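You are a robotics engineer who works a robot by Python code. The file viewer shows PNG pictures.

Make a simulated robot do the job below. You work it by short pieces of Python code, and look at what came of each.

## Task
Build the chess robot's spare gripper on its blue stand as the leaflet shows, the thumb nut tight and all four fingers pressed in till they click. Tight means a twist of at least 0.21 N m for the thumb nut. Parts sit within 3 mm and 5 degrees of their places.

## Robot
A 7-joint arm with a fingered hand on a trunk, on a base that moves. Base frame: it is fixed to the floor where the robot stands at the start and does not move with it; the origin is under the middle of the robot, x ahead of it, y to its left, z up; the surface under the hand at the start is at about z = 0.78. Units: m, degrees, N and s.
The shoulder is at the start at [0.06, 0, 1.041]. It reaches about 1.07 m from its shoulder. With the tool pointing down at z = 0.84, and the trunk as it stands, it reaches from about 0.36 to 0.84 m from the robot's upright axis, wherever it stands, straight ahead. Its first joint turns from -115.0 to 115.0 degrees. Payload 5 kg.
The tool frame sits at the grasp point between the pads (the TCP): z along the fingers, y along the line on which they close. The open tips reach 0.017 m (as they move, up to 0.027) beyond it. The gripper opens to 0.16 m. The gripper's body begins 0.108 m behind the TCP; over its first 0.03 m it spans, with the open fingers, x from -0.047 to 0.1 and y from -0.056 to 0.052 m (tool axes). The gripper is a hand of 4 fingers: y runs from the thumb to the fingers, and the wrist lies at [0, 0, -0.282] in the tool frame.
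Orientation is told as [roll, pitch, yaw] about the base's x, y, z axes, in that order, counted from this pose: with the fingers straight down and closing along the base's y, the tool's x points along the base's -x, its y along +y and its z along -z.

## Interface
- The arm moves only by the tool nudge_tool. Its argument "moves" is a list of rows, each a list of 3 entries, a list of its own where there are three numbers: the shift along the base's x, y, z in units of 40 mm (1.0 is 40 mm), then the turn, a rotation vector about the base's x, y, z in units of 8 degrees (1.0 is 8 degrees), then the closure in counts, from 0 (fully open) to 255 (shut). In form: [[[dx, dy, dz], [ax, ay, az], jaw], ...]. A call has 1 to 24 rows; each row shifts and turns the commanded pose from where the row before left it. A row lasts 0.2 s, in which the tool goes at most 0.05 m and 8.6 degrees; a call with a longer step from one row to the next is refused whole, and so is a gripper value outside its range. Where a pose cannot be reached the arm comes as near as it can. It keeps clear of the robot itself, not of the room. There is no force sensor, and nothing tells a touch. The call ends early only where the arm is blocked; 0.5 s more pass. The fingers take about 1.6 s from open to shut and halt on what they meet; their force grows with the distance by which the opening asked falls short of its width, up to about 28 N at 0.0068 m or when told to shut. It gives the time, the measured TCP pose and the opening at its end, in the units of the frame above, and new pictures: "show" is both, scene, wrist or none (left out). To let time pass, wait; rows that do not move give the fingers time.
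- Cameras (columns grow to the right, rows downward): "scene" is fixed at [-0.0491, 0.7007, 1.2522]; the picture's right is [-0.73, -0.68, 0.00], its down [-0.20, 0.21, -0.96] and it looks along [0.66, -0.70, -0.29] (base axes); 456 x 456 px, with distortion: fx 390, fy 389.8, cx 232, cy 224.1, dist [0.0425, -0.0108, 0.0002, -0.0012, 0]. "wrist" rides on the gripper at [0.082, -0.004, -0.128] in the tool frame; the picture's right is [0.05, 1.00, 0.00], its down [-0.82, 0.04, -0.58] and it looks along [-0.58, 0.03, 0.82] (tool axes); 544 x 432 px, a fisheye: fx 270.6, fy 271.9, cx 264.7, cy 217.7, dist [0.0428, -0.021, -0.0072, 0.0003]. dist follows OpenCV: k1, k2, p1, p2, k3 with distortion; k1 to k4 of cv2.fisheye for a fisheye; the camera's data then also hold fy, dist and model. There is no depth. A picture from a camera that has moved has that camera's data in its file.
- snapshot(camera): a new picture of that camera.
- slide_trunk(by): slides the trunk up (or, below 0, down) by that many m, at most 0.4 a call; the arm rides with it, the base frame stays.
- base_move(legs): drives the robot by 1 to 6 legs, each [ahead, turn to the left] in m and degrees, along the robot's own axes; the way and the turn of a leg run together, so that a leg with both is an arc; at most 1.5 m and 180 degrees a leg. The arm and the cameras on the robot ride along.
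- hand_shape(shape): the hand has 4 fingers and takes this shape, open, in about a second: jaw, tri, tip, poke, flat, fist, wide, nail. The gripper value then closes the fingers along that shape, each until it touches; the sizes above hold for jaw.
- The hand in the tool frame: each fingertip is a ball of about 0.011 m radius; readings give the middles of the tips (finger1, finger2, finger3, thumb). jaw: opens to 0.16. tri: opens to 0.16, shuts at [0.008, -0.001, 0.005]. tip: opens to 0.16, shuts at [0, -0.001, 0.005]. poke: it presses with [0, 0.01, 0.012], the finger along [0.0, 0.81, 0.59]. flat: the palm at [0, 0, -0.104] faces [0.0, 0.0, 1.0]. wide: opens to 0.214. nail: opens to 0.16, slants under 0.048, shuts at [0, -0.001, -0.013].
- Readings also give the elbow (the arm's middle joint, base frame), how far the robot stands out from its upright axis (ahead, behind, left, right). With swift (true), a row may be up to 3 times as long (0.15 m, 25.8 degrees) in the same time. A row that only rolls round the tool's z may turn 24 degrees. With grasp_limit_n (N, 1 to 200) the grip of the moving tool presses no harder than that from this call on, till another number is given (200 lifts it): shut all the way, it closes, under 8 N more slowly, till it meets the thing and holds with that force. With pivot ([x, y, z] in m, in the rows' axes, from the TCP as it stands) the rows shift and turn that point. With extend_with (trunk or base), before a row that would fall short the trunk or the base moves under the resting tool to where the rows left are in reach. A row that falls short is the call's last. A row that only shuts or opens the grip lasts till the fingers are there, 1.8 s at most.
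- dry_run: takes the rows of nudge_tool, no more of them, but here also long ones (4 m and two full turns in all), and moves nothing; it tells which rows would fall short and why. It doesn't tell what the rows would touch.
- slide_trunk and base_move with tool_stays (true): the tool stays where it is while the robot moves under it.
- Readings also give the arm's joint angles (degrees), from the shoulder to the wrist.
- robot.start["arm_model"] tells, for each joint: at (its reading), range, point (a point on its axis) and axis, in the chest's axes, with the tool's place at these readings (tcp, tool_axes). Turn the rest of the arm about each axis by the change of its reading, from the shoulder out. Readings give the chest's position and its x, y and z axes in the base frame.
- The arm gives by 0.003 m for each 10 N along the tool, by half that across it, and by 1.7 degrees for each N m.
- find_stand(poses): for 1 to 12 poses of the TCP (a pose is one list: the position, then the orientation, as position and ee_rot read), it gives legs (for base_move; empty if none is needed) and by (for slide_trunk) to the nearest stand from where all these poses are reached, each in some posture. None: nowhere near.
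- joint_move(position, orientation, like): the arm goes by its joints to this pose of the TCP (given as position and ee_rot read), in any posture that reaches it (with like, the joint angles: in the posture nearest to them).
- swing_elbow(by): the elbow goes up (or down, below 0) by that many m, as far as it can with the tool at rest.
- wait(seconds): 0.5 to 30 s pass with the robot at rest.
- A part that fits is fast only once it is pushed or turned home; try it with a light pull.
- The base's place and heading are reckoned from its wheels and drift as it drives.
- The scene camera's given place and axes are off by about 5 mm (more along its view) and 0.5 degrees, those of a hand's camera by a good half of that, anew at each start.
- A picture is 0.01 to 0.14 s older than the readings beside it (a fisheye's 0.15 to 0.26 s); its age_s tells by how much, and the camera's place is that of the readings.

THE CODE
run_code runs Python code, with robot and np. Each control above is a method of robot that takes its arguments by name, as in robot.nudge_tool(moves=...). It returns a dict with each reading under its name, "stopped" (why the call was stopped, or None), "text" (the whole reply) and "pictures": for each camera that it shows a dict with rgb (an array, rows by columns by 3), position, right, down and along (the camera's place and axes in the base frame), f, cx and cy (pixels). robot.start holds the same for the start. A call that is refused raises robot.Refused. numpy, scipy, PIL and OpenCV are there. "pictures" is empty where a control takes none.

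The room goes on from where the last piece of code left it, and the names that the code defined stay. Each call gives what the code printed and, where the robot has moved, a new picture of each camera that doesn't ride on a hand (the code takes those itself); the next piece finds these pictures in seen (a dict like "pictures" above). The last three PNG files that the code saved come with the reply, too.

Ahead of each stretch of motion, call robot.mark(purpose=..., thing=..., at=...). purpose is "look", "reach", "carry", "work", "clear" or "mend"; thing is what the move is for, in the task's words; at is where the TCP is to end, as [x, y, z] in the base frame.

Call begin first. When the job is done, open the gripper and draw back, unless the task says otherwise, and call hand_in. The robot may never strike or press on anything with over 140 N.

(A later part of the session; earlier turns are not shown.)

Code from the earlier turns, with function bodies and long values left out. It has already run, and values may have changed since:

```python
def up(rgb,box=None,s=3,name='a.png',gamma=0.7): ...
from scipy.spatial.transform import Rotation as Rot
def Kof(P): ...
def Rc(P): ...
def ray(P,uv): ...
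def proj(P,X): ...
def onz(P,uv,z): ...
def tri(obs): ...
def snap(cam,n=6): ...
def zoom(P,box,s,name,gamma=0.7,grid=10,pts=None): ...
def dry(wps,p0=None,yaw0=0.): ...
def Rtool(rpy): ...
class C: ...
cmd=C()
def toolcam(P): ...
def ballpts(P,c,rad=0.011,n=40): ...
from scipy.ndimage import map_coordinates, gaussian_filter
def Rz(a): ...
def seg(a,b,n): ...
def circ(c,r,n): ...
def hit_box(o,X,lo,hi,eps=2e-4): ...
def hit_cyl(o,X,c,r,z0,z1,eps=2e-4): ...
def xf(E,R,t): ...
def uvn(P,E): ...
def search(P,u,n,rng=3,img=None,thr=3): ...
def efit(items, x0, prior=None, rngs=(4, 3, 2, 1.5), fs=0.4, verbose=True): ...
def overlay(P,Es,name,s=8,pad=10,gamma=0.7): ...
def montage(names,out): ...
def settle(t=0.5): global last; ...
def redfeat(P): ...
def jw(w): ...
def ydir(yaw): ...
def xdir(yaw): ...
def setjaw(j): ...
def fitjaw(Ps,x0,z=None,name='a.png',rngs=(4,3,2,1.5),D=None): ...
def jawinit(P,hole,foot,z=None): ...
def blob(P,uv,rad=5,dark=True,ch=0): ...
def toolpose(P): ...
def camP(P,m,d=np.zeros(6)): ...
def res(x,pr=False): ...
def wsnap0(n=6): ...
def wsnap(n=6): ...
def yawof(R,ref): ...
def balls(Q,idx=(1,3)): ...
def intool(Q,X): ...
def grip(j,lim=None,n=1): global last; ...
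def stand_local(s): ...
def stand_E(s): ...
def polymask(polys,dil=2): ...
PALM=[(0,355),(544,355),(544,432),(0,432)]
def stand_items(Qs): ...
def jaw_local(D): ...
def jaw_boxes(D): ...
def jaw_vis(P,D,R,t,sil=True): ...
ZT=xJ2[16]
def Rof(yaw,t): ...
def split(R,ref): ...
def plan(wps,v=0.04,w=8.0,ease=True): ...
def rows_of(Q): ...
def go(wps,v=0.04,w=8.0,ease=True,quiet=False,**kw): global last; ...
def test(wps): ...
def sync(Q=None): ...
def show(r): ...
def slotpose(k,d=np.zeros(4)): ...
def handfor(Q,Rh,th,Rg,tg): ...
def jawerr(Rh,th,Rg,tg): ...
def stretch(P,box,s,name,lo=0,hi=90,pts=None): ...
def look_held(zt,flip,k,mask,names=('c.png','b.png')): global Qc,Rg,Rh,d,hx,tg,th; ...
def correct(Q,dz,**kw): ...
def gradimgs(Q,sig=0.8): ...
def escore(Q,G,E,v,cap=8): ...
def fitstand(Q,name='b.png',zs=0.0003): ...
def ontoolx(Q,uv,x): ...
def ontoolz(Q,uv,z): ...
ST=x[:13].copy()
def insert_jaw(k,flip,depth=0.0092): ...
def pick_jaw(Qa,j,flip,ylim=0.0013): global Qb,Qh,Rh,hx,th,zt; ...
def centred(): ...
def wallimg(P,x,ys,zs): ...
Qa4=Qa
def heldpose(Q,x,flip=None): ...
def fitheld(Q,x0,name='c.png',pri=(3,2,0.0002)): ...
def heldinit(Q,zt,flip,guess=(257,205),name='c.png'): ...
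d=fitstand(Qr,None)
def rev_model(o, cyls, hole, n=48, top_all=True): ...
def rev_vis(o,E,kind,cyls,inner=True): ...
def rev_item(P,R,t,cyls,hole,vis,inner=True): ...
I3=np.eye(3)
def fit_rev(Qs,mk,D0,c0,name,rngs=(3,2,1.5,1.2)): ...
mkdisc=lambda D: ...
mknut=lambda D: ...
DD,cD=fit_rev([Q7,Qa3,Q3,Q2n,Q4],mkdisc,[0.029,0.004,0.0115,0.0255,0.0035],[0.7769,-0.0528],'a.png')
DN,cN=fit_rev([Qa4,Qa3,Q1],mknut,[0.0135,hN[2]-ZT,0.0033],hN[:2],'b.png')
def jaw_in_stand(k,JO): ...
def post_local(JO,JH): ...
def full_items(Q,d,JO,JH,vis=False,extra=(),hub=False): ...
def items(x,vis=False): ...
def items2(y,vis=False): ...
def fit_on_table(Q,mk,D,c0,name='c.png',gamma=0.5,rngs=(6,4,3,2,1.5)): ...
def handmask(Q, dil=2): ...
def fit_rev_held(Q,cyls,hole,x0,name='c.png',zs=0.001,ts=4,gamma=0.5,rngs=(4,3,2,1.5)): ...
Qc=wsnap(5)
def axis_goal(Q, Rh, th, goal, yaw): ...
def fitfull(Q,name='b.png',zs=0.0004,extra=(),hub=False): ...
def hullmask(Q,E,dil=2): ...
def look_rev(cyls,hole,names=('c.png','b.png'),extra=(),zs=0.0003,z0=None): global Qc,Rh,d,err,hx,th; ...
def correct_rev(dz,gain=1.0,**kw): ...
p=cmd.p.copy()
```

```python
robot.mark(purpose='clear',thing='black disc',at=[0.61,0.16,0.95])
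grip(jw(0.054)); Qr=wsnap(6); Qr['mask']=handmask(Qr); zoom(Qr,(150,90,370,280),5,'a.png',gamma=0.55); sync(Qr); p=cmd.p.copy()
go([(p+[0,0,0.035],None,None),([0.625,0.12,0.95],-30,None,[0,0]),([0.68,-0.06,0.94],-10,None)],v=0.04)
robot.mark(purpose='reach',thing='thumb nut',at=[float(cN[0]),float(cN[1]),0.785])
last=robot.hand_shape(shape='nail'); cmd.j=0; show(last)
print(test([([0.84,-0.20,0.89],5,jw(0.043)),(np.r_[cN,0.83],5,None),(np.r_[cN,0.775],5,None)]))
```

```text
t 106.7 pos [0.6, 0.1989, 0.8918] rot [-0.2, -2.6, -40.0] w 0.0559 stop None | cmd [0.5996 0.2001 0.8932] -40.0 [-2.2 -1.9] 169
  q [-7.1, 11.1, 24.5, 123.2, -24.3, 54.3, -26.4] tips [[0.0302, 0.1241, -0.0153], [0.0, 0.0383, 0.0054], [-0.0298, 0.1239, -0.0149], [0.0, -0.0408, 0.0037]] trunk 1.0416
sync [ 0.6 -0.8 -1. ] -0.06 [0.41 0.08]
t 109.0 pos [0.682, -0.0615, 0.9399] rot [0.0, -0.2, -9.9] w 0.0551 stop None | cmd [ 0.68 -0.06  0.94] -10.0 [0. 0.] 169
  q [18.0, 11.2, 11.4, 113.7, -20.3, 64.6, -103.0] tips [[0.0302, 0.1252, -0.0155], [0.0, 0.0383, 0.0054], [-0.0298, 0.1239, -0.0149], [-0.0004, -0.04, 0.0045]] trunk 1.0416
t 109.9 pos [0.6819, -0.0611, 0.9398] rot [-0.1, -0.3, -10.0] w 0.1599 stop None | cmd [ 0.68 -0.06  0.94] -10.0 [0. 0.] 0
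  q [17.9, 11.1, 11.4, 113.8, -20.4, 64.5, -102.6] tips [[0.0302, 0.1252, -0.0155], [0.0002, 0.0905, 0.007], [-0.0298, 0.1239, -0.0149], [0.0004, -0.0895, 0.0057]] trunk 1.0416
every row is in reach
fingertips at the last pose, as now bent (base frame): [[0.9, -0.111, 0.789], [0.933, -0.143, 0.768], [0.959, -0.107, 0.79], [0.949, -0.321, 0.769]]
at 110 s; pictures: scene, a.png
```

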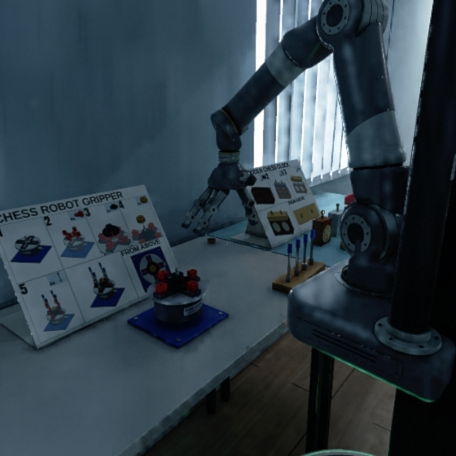

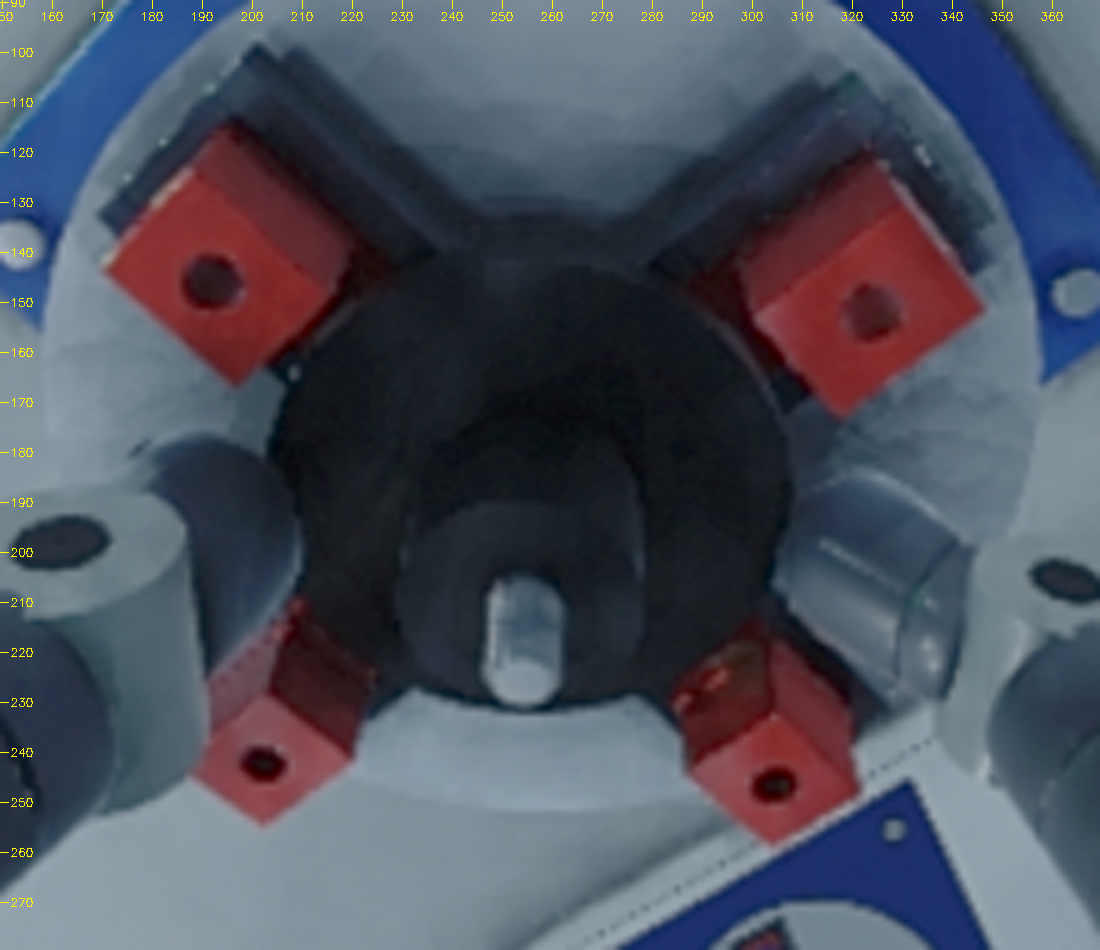

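```python
go([([0.84,-0.19,0.89],5,jw(0.043)),(np.r_[cN[0]-0.01,cN[1],0.84],5,None),(np.r_[cN,0.822],5,None)],v=0.035)
tp=np.array(last['fingertips']); settle(); print('tips moved',np.abs(np.array(last['fingertips'])-tp).max(1))
Qa=wsnap(6); zoom(Qa,(140,110,380,290),4.5,'b.png',pts=balls(Qa)); xn=fit_on_table(Qa,mknut,DN,cN,gamma=0.7)
Sx=snap('scene',10); zoom(Sx,(175,190,250,260),14,'a.png'); zoom(Qa,(140,110,380,290),4.5,'b.png',pts=balls(Qa))
```

```text
t 112.6 pos [0.9387, -0.2314, 0.8223] rot [-0.1, -0.1, 5.1] w 0.0465 stop None | cmd [ 0.9399 -0.2321  0.822 ] 5.0 [0. 0.] 186
  q [21.8, 63.3, 10.3, 44.2, -34.9, 86.8, -134.9] tips [[0.0298, 0.1232, -0.0141], [0.0006, 0.0316, -0.0131], [-0.0307, 0.1251, -0.0152], [0.0001, -0.0364, -0.0129]] trunk 1.0424
t 113.1 pos [0.9389, -0.2314, 0.8223] rot [-0.1, -0.2, 5.1] w 0.0415 stop None | cmd [ 0.9399 -0.2321  0.822 ] 5.0 [0. 0.] 186
  q [21.9, 63.1, 10.3, 44.5, -34.8, 86.4, -134.7] tips [[0.0299, 0.1218, -0.0121], [0.0, 0.0306, -0.012], [-0.03, 0.1235, -0.0136], [0.0002, -0.0345, -0.0139]] trunk 1.0423
tips moved [0.002  0.0011 0.0016 0.0019]
n [101] med [0.24]
on table [ 0.9359 -0.2306  0.7787] top in tool [0.0026 0.0015 0.0317]
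at 113 s; pictures: scene, c.png, a.png, b.png
```

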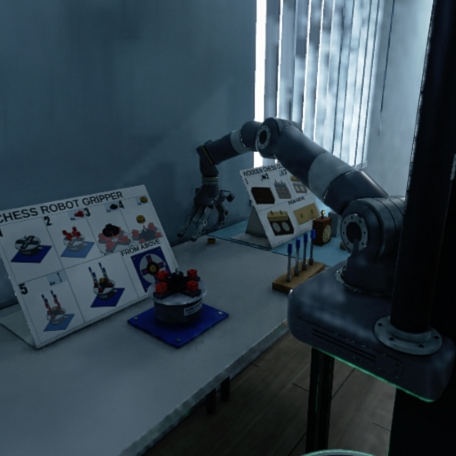

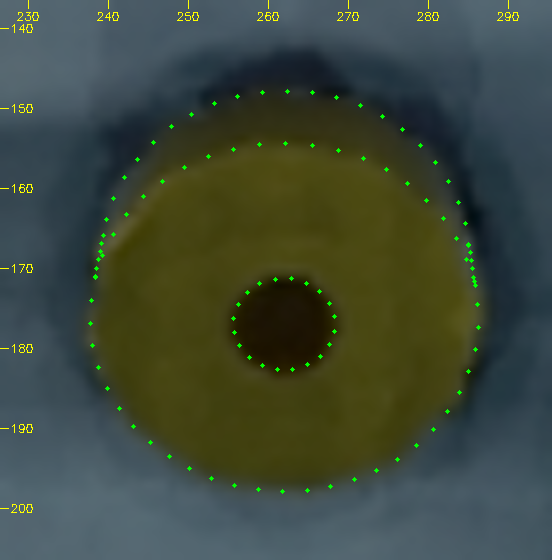

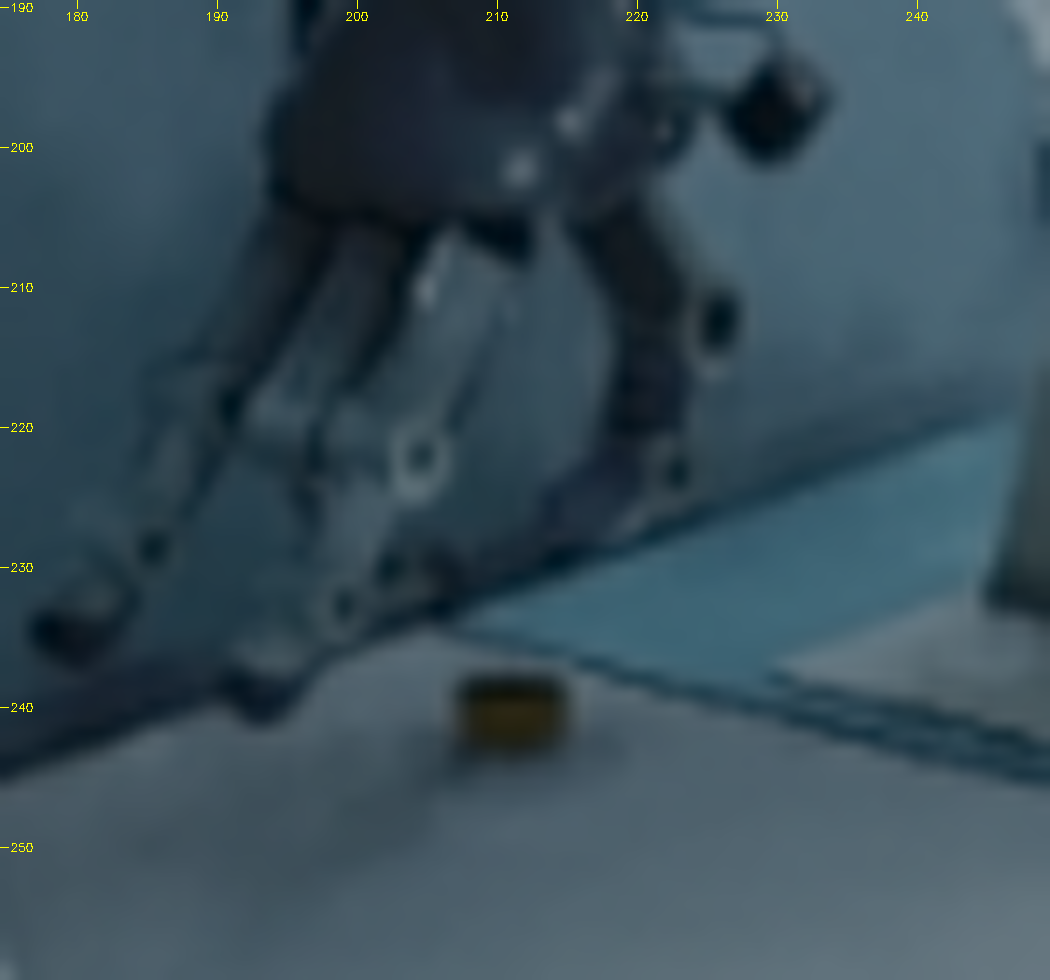

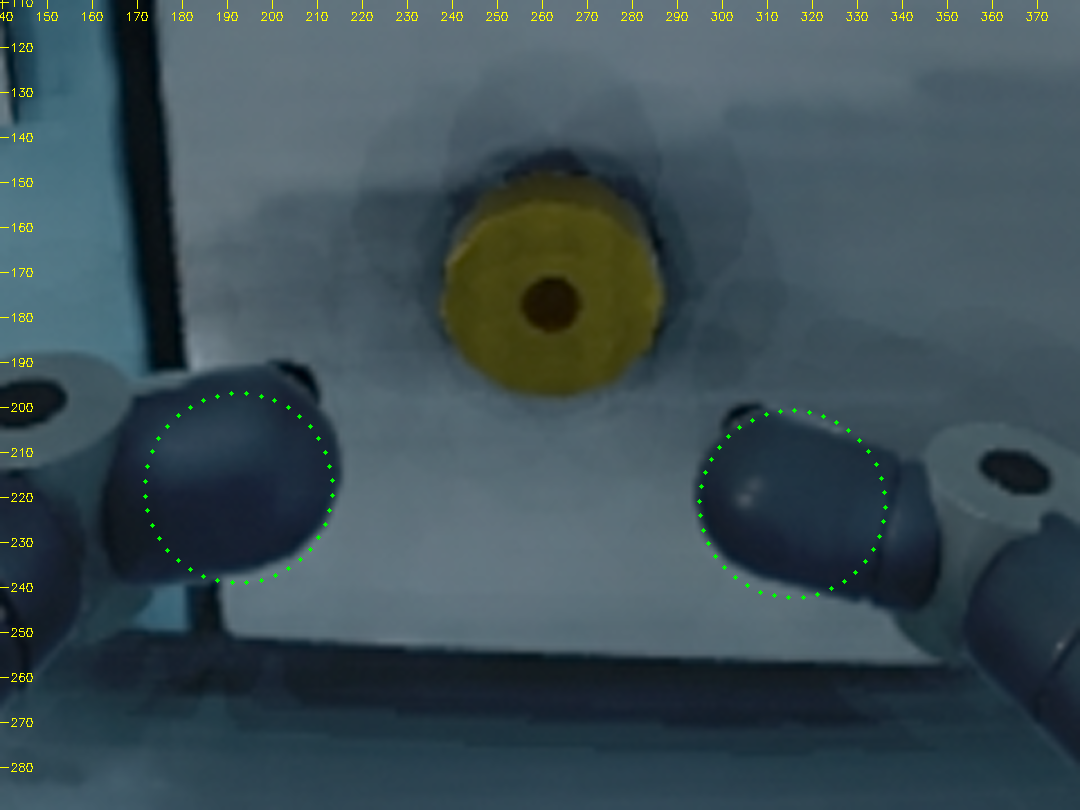

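```python
tp=np.array(last['fingertips']); settle(); mv=np.abs(np.array(last['fingertips'])-tp).max(1); print('tips moved',mv)
Qa=wsnap(4); xn=fit_on_table(Qa,mknut,DN,xn[:2],gamma=0.7,name=None)
if mv[1]<0.0003 and mv[3]<0.0003:
    sync(Qa); tgt=np.r_[xn[:2],xn[2]+0.005]+0.0015*ydir(5)
    go([(tgt+[0,0,0.018],None,None,[0,0]),(tgt,None,None)],v=0.01)
    Qb=wsnap(6); xb=fit_on_table(Qb,mknut,DN,xn[:2],gamma=0.7,name=None); zoom(Qb,(170,140,350,280),6,'b.png',pts=balls(Qb))
else: zoom(Qa,(140,110,380,290),4.5,'b.png',pts=balls(Qa))
```

```text
t 113.6 pos [0.9389, -0.2313, 0.8225] rot [-0.1, -0.2, 5.1] w 0.0419 stop None | cmd [ 0.9399 -0.2321  0.822 ] 5.0 [0. 0.] 186
  q [21.9, 63.1, 10.3, 44.5, -34.8, 86.4, -134.7] tips [[0.0299, 0.1218, -0.0121], [-0.0001, 0.0322, -0.0118], [-0.0297, 0.1223, -0.0129], [-0.0005, -0.0341, -0.0141]] trunk 1.0423
tips moved [0.     0.0016 0.0012 0.0007]
n [98] med [0.28]
on table [ 0.9361 -0.2305  0.7783] top in tool [0.0024 0.0015 0.0323]
at 114 s; pictures: scene, b.png
```

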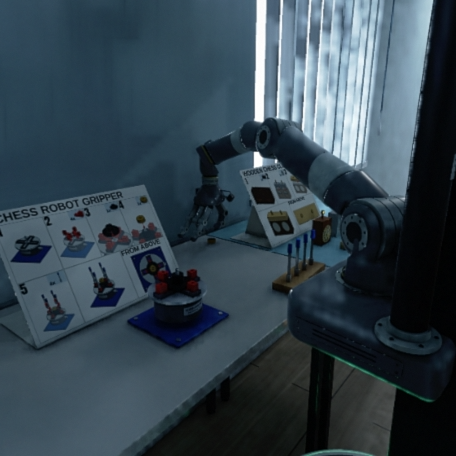

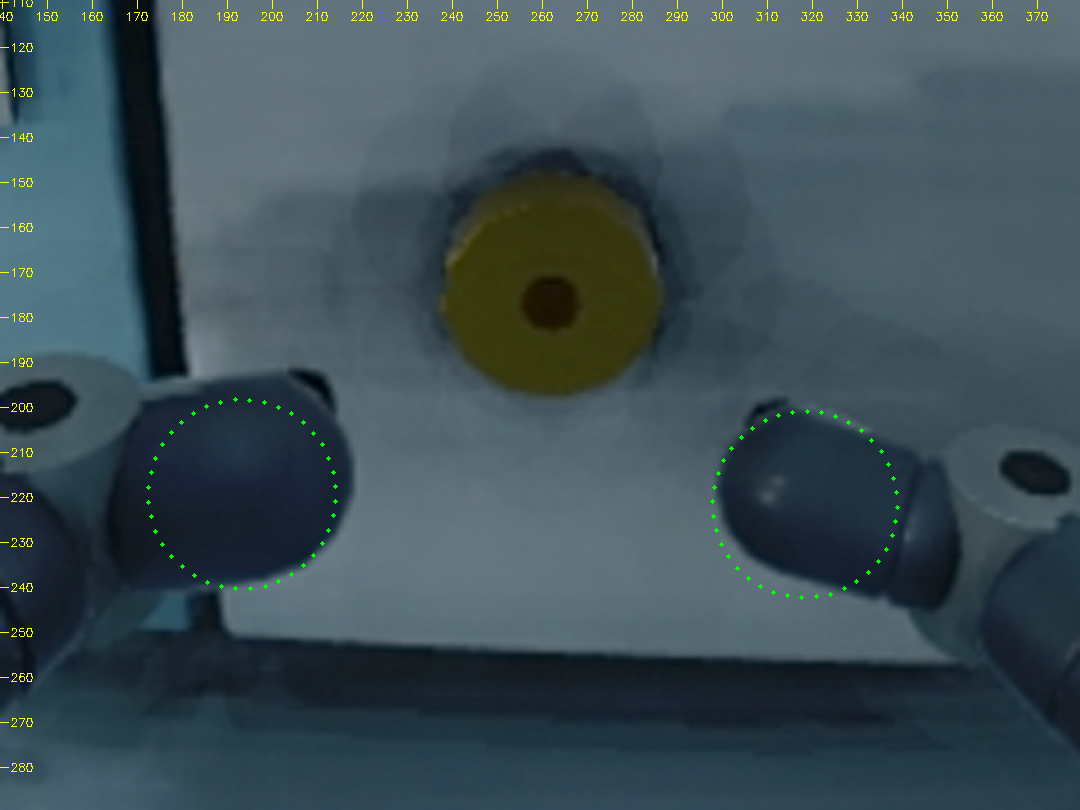

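```python
for i in range(4):
    last=robot.wait(seconds=0.5); P=robot.snapshot(camera='wrist')['pictures']['wrist']; g=gaussian_filter(P['rgb'].astype(float).mean(2),1)
    row=np.gradient(g[216:222].mean(0)); print(last['clock'],last['width'],last['fingertips'][1],last['fingertips'][3],'edges',200+row[200:240].argmax(),275+row[275:315].argmin())
```

```text
114.1 0.0419 [-0.0001, 0.0322, -0.0118] [-0.0005, -0.0341, -0.0141] edges 218 299
114.6 0.0419 [-0.0001, 0.0322, -0.0118] [-0.0005, -0.0341, -0.0141] edges 218 299
115.1 0.0419 [-0.0001, 0.0322, -0.0118] [-0.0005, -0.0341, -0.0141] edges 218 299
115.6 0.0419 [-0.0001, 0.0322, -0.0118] [-0.0005, -0.0341, -0.0141] edges 218 299
at 116 s; pictures: scene
```

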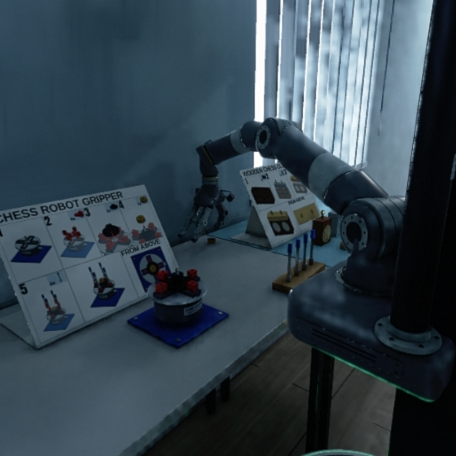

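```python
sync(Qa); tgt=np.r_[xn[:2],xn[2]+0.004]
go([(tgt+[0,0,0.018],None,None,[0,0]),(tgt,None,None)],v=0.01)
Qb=wsnap(6); xb=fit_on_table(Qb,mknut,DN,xn[:2],gamma=0.7,name=None); zoom(Qb,(170,140,350,280),6,'b.png',pts=balls(Qb))
```

```text
sync [-1.4  0.3  0.2] 0.18 [-0.11 -0.19]
t 117.2 pos [0.9387, -0.2315, 0.7815] rot [-0.1, -0.2, 5.1] w 0.0419 stop None | cmd [ 0.9361 -0.2305  0.7823] 5.2 [0. 0.] 186
  q [22.2, 65.3, 10.7, 46.4, -33.7, 81.4, -132.4] tips [[0.0295, 0.1254, -0.0153], [-0.0001, 0.0322, -0.0118], [-0.0297, 0.1223, -0.0129], [-0.0005, -0.0341, -0.0141]] trunk 1.0423
n [101] med [0.27]
on table [ 0.9371 -0.2309  0.7774] top in tool [ 0.001   0.0009 -0.0074]
at 117 s; pictures: scene, b.png
```

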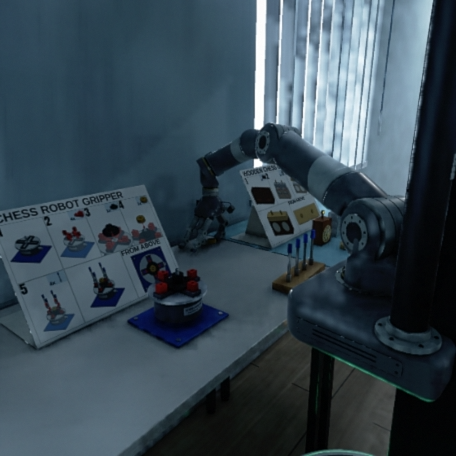

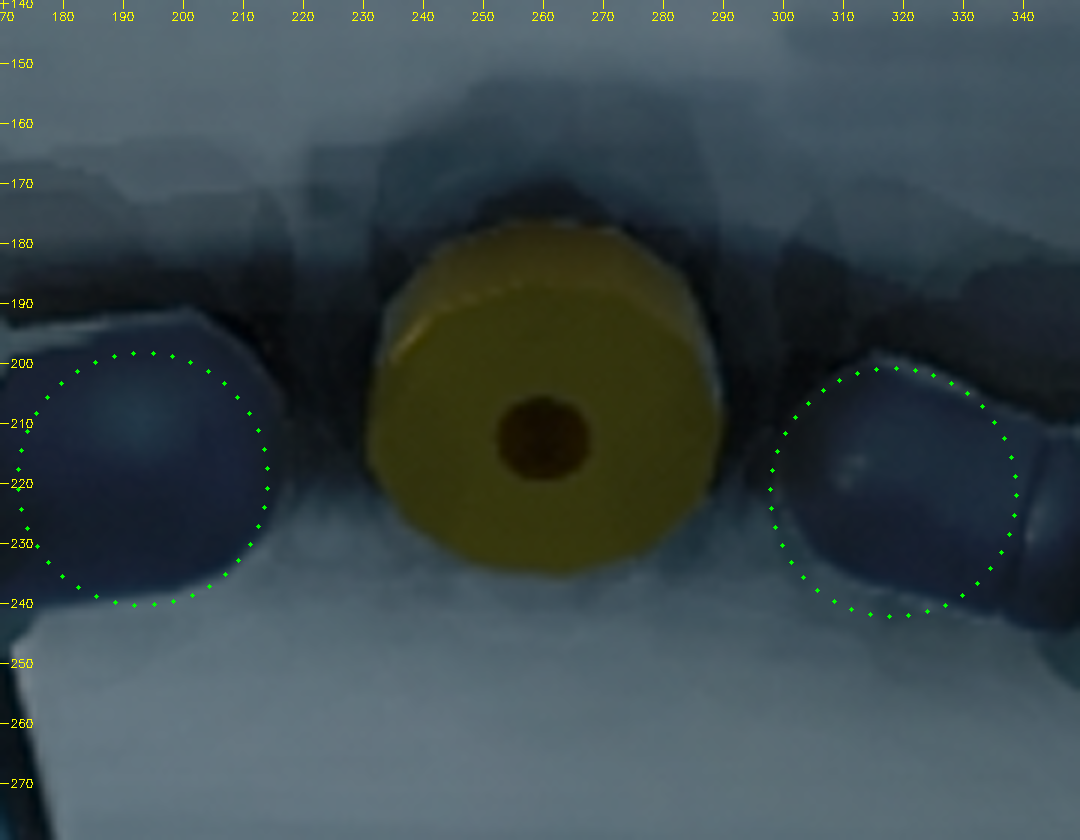

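```python
go([(cmd.p+[0,0,-0.0048],None,None)],v=0.003,ease=False)
Qb=wsnap(6); xb=fit_on_table(Qb,mknut,DN,xn[:2],gamma=0.7,name=None); zoom(Qb,(170,140,350,280),6,'b.png',pts=balls(Qb))
```

```text
t 117.9 pos [0.9374, -0.2318, 0.7789] rot [-0.1, -0.3, 5.3] w 0.0419 stop None | cmd [ 0.9361 -0.2305  0.7775] 5.2 [0. 0.] 186
  q [22.2, 65.4, 10.7, 46.8, -33.6, 80.8, -132.1] tips [[0.0295, 0.1254, -0.0153], [-0.0001, 0.0322, -0.0118], [-0.0297, 0.1223, -0.0129], [-0.0005, -0.0341, -0.0141]] trunk 1.0424
n [102] med [0.33]
on table [ 0.9363 -0.2313  0.7792] top in tool [ 0.001  0.001 -0.012]
at 118 s; pictures: scene, b.png
```

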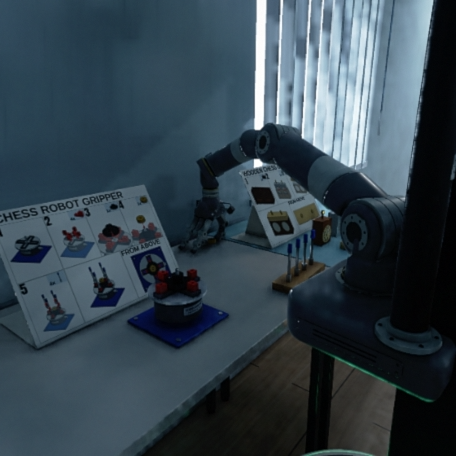

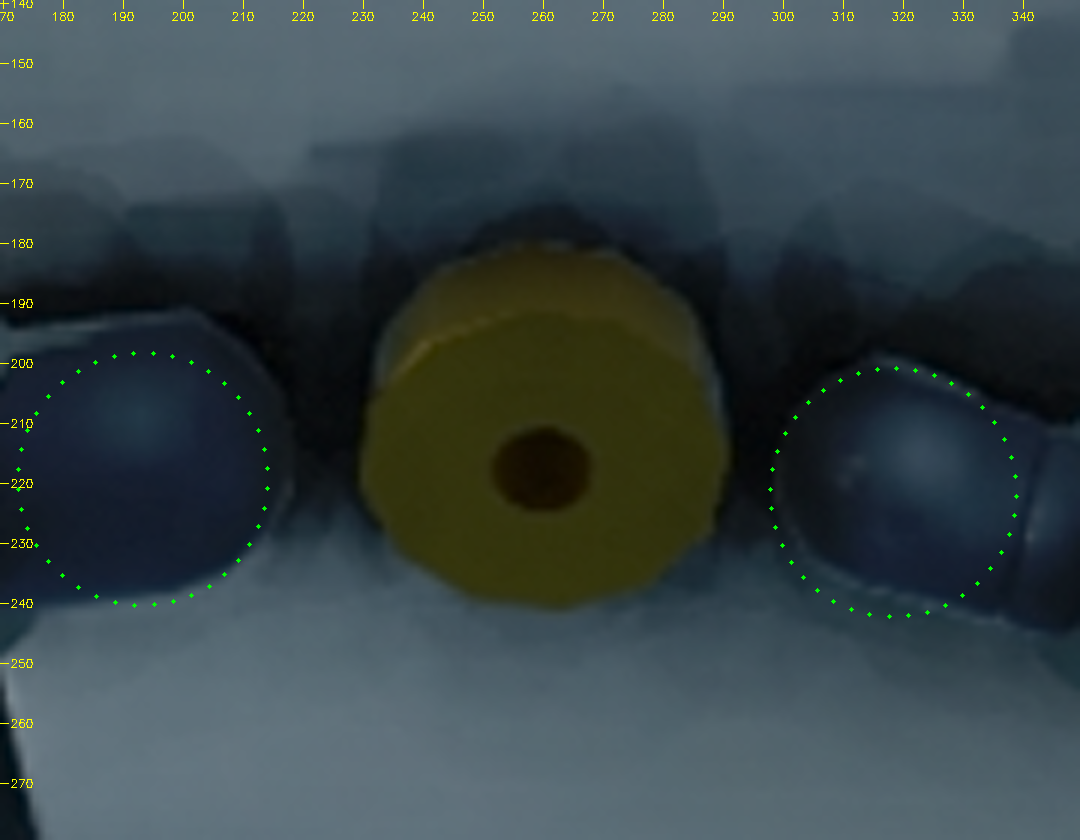

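```python
last=robot.nudge_tool(moves=[[[0,0,-0.002/0.04],[0,0,0],186],[[0,0,0],[0,0,0],186],[[0,0,0],[0,0,0],255]],grasp_limit_n=5); cmd.p[2]-=0.002; cmd.j=255; show(last)
Qh=wsnap(6); zoom(Qh,(170,140,350,280),6,'b.png',pts=balls(Qh))
NAILMASK=lambda Q:polymask([PALM,[(0,185),(proj(Q,Q['tp']+Q['tR']@Q['tips'][3])[0,0]+12,188),(proj(Q,Q['tp']+Q['tR']@Q['tips'][3])[0,0]+25,205),(proj(Q,Q['tp']+Q['tR']@Q['tips'][3])[0,0]+25,228),(proj(Q,Q['tp']+Q['tR']@Q['tips'][3])[0,0]+10,243),(170,270),(190,365),(0,365)],[(544,150),(400,150),(380,200),(proj(Q,Q['tp']+Q['tR']@Q['tips'][1])[0,0]-10,196),(proj(Q,Q['tp']+Q['tR']@Q['tips'][1])[0,0]-20,210),(proj(Q,Q['tp']+Q['tR']@Q['tips'][1])[0,0]-20,230),(proj(Q,Q['tp']+Q['tR']@Q['tips'][1])[0,0]-8,243),(340,260),(335,365),(544,365)]],1)
Qh['mask']=NAILMASK(Qh); e=ontoolz(Qh,[blob(Qh,(260,219),11)],-0.013)[0]
hx,(Rh,th)=fit_rev_held(Qh,*mknut(DN),np.r_[e,0,0],gamma=0.7); print(th)
```

```text
t 118.9 pos [0.9378, -0.2318, 0.7785] rot [-0.1, -0.4, 5.2] w 0.0339 stop None | cmd [ 0.9361 -0.2305  0.7755] 5.2 [0. 0.] 255
  q [22.2, 65.4, 10.7, 46.7, -33.6, 80.8, -132.1] tips [[0.0295, 0.1254, -0.0153], [-0.0003, 0.0261, -0.0115], [-0.0301, 0.1225, -0.0114], [-0.0001, -0.0279, -0.0141]] trunk 1.0423
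n [79] med [0.26]
held [ 0.0016  0.     -0.0136 -0.2647  1.4473] [0.0002 0.0001 0.0003 0.5225 0.4226]
[ 0.9359 -0.2323  0.7805]
at 119 s; pictures: scene, b.png, c.png
```

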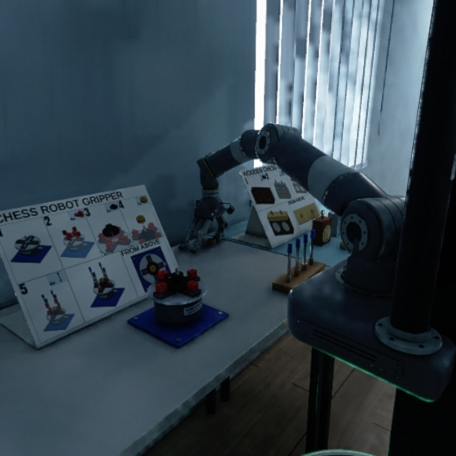

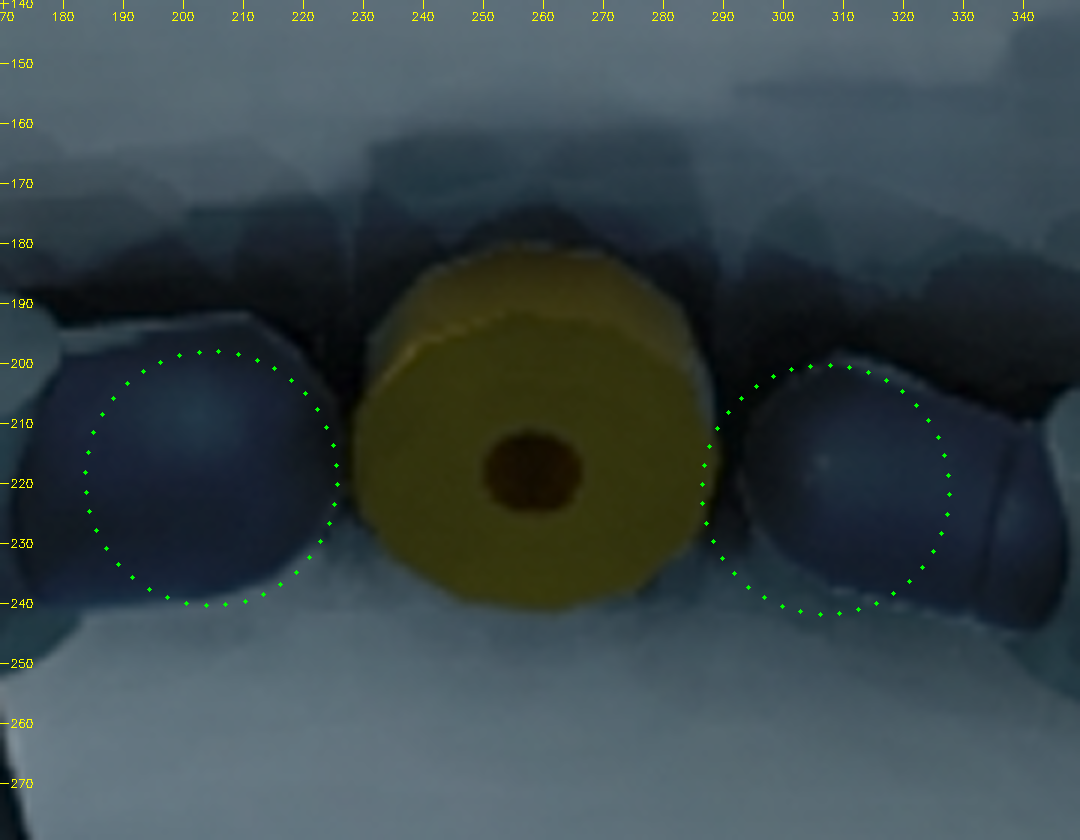

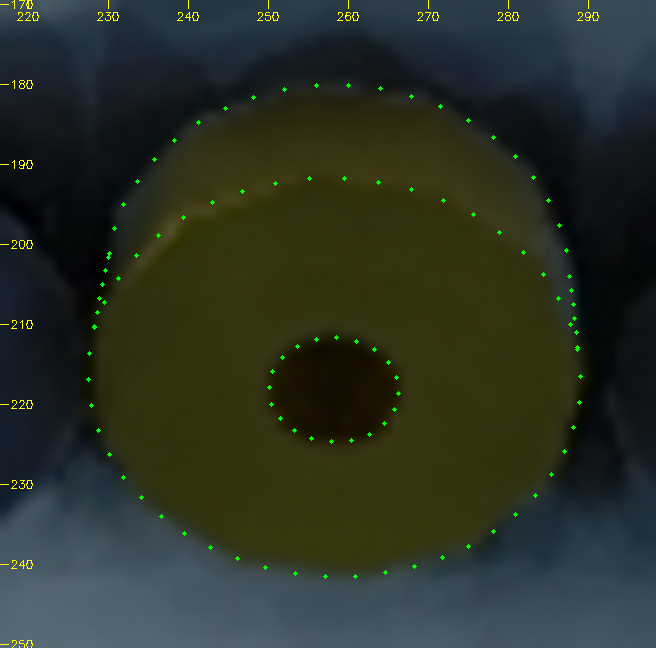

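```python
robot.mark(purpose='carry',thing='thumb nut',at=[0.5996,0.1974,0.905])
go([(cmd.p+[0,0,0.003],None,None)],quiet=True)
go([(cmd.p+[0,0,0.016],None,None)],v=0.008,ease=False)
Qh=wsnap(6); zoom(Qh,(170,140,350,280),6,'b.png',pts=balls(Qh)); Qh['mask']=NAILMASK(Qh)
hx,(Rh,th)=fit_rev_held(Qh,*mknut(DN),hx,gamma=0.7,zs=0.002); print(th)
```

```text
t 120.6 pos [0.938, -0.2327, 0.794] rot [-0.1, -0.2, 5.1] w 0.0256 stop None | cmd [ 0.9361 -0.2305  0.7945] 5.2 [0. 0.] 255
  q [22.1, 64.4, 10.6, 46.1, -34.0, 82.8, -133.1] tips [[0.0292, 0.1011, 0.0011], [0.0002, 0.0221, -0.0116], [-0.0302, 0.1089, -0.0022], [0.0, -0.0266, -0.0154]] trunk 1.0423
n [68] med [0.27]
held [ 0.0018 -0.0009 -0.0138  1.5436  0.937 ] [0.0002 0.0001 0.0004 0.6714 0.4285]
[ 0.936  -0.2338  0.7967]
at 121 s; pictures: scene, b.png, c.png
```

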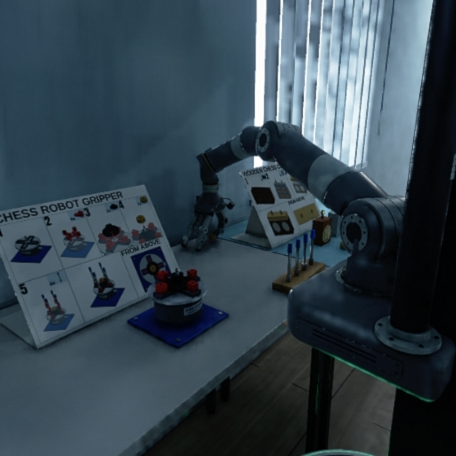

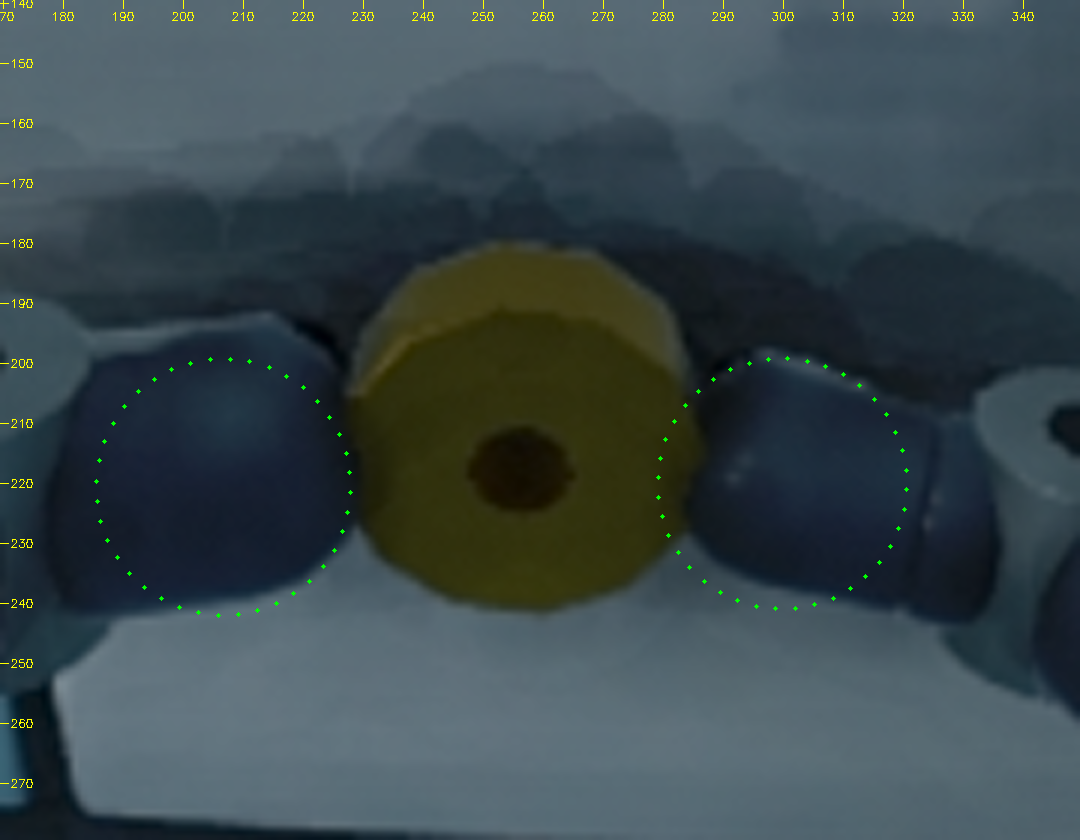

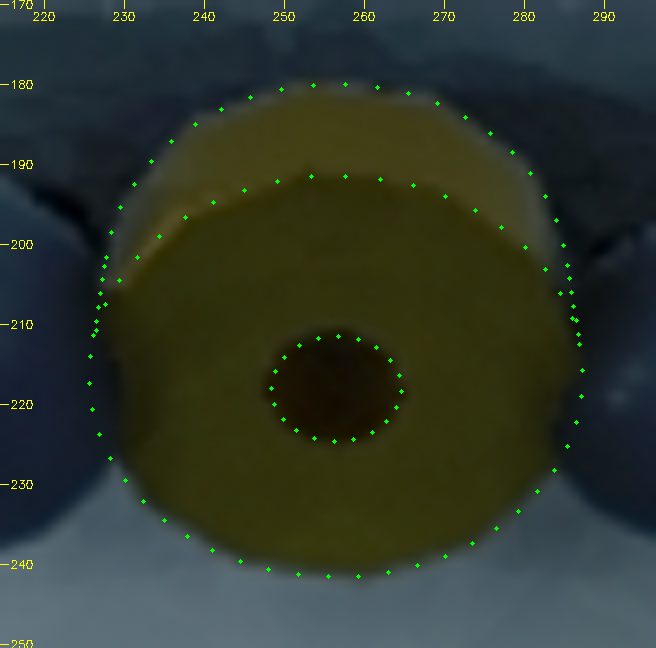

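```python
def prism(Rv,H,ang,hr):
    a=np.radians(ang+30*np.arange(13)); V=np.c_[Rv*np.cos(a),Rv*np.sin(a)]; E=[];k=[]
    for i in range(12):
        E+=[seg((*V[i],H),(*V[i+1],H),4),seg((*V[i],0),(*V[i+1],0),4),seg((*V[i],0),(*V[i],H),4)]; k+=[(1,i)]*4+[(0,i)]*4+[(2,i)]*4
    if hr: E.append(circ((0,0,H),hr,20)); k+=[(3,0)]*20
    return np.vstack(E),np.array(k),V
def nut_item(Q,R,t,ang,vis,hole=True,D=None):
    D=DP if D is None else D
    E,k,V=prism(D[0],D[1],ang,D[2] if hole else 0)
    if not vis: return (Q,xf(E,R,t))
    o=R.T@(Q['position']-t); mid=(V[:-1]+V[1:])/2; front=((o[:2]-mid)*mid).sum(1)>0
    return (k[:,0]==1)|(k[:,0]==3)|((k[:,0]==0)&front[k[:,1]])|((k[:,0]==2)&(front[k[:,1]]^front[k[:,1]-1]))
def nutpose(Q,x):
    R=Q['tR']@Rot.from_rotvec(np.radians([x[3],x[4],0])).as_matrix()@np.diag([-1.,1,-1]); return R,Q['tp']+Q['tR']@x[:3]-R@[0,0,DP[1]]
def fitnut(Q,x0,name='c.png',zs=0.0005,ts=4,hole=True,rngs=(2.5,2,1.5,1.2)):
    G=gradimgs(Q,0.6); an=np.arange(0,30,2.)
    sc=[escore(Q,G,nut_item(Q,*nutpose(Q,x0),a,False,hole)[1],nut_item(Q,*nutpose(Q,x0),a,True,hole),cap=30) for a in an]
    def items(x,vis=False): return [nut_item(Q,*nutpose(Q,x),x[5],vis,hole)]
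    x,sd=efit(items,np.r_[x0[:5],an[np.argmax(sc)]],prior=lambda x:[(x[2]-x0[2])/zs,x[3]/ts,x[4]/ts],rngs=rngs)
    if name: overlay(Q,[items(x)[0][1][items(x,True)[0]]],name,s=11,gamma=0.6)
    print('nut',x,sd); return x,nutpose(Q,x)
# size from the on-table pictures
Qs=[Qa,Qb,Qa4]
def items(x,vis=False): return [nut_item(Q,I3,np.r_[x[4+3*i:7+3*i]],x[3],vis,D=x[:3]) for i,Q in enumerate(Qs)]
DP=np.array([0.0162,0.012,0.0042]); best=None
for a0 in (2,12,22):
    x,sd=efit(items,np.r_[DP,a0,xn,xb,cN,ZT],prior=lambda x:(x[[6,9,12]]-[0.7778,0.7785,0.7774])/0.0005,rngs=(2,1.5,1.2)); print(x)
    sc=sum(escore(Q,gradimgs(Q,0.6),E,v,cap=30) for (Q,E),v in zip(items(x),items(x,True)))
    if best is None or sc>best[0]: best=(sc,x)
DP=best[1][:3]; print(DP)
hx,(Rh,th)=fitnut(Qh,hx,zs=0.001,name='a.png')
sync(Qh); p,y,t=axis_goal(Qh,Rh,th,np.r_[ST[:2],0.9135],85); print(p,y,t)
W=[(cmd.p+[-0.02,0.005,0.05],None,None),([0.80,-0.15,0.93],22,None),([0.66,0.02,0.96],58,None),(p+[0.005,-0.04,0.04],y,None,t),(p+[0,0,0.02],y,None,t)]
print(test(W+[(p,y,None,t)]))
```

```text
n [95, 100, 98] med [0.19, 0.18, 0.16]
[ 0.0164  0.012   0.0043 11.9433  0.9361 -0.2305  0.7779  0.9364 -0.2313
  0.7789  0.9404 -0.2322  0.7771]
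n [92, 95, 100] med [0.18, 0.14, 0.17]
[ 0.0163  0.0121  0.0043 14.3869  0.9362 -0.2305  0.7779  0.9363 -0.2313
  0.7789  0.9404 -0.2321  0.7771]
n [92, 95, 100] med [0.18, 0.14, 0.17]
[ 0.0162  0.0121  0.0043 14.4143  0.9361 -0.2305  0.7779  0.9363 -0.2313
  0.7789  0.9404 -0.2321  0.7771]
[0.0163 0.0121 0.0043]
n [69] med [0.12]
nut [ 0.0014 -0.0009 -0.0132  0.9673  0.1301  8.7125] [0.0002 0.0001 0.0003 0.5871 0.3902 1.107 ]
sync [ 1.7 -2.   0. ] -0.04 [-0.08 -0.2 ]
[0.5986 0.199  0.9124] 84.99999999999999 [0.2139 0.9522]
every row is in reach
fingertips at the last pose, as now bent (base frame): [[0.496, 0.179, 0.913], [0.577, 0.202, 0.925], [0.493, 0.239, 0.916], [0.626, 0.198, 0.926]]
at 121 s; pictures: scene, a.png
```

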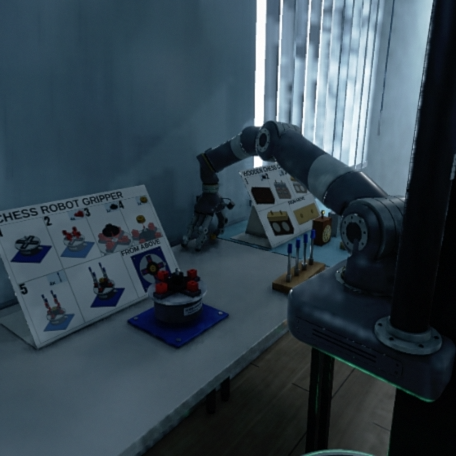

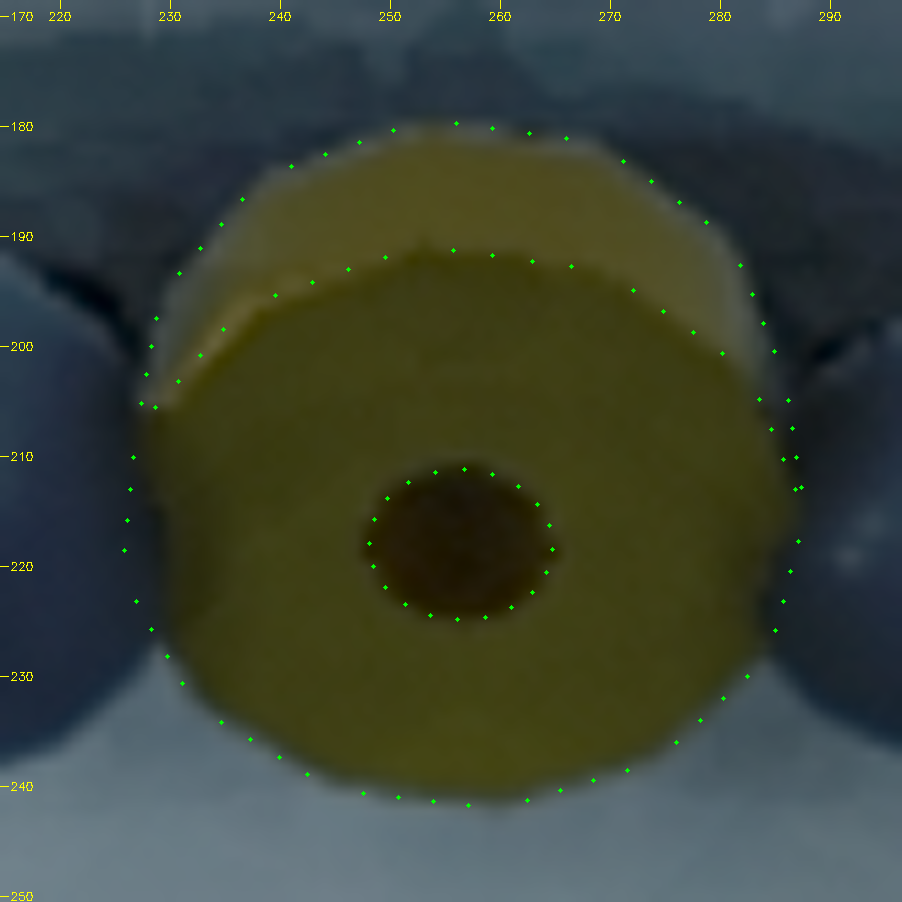

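```python
go(W,v=0.035,quiet=True); go([(p,y,None,t)],v=0.01); print([l for l in last['text'].split('\n') if 'allow' in l])
DISC=[(0.0335,0.86,0.8735),(0.0145,0.87,0.8935)]
def look_nut(names=('c.png','b.png'),zs=0.0005,hole=True,z0=None,stand=True):
    global Qc,hx,Rh,th,d,err
    Qc=wsnap(8); Qc['mask']=NAILMASK(Qc); x0=hx.copy()
    if z0 is not None: x0[2]=z0
    hx,(Rh,th)=fitnut(Qc,x0,name=names[0],zs=zs,hole=hole)
    Qc['mask']=Qc['mask']|hullmask(Qc,nut_item(Qc,Rh,th,0,False)[1]); d=fitfull(Qc,names[1],extra=DISC)
    err=th-np.r_[ST[:2]+d[:2],0.9055+d[2]]; print('nut base from stud tip (mm)',np.round(err*1000,2),'tilt',np.round(np.degrees(Rh[:2,2]),2),'angle',round((yawof(Qc['tR'],0)+hx[5])%30,1))
look_nut(zs=0.001)
```

```text
t 125.9 pos [0.5993, 0.1988, 0.9112] rot [1.1, 0.2, 84.9] w 0.0256 stop None | cmd [0.5986 0.199  0.9124] 85.0 [0.2 1. ] 255
  q [9.3, 12.1, 40.6, 120.8, -25.5, 60.1, -154.4] tips [[0.0292, 0.1011, 0.0011], [0.0002, 0.0221, -0.0116], [-0.0302, 0.1089, -0.0022], [0.0, -0.0266, -0.0154]] trunk 1.0423
["joints allow a turn about the tool's z of: [330.0, -20.0]"]
n [68] med [0.17]
nut [ 0.0012 -0.001  -0.013  -0.0088 -1.2896  8.8261] [0.0002 0.0001 0.0003 0.5486 0.3924 1.1978]
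n [175] med [0.27]
stand shift [-0.0002 -0.0016 -0.0022  0.1495  0.0942 -0.043 ] [0.     0.0001 0.0001]
nut base from stud tip (mm) [1.14 2.09 9.2 ] tilt [ 1.06 -1.18] angle 3.7
at 126 s; pictures: scene, c.png, b.png
```

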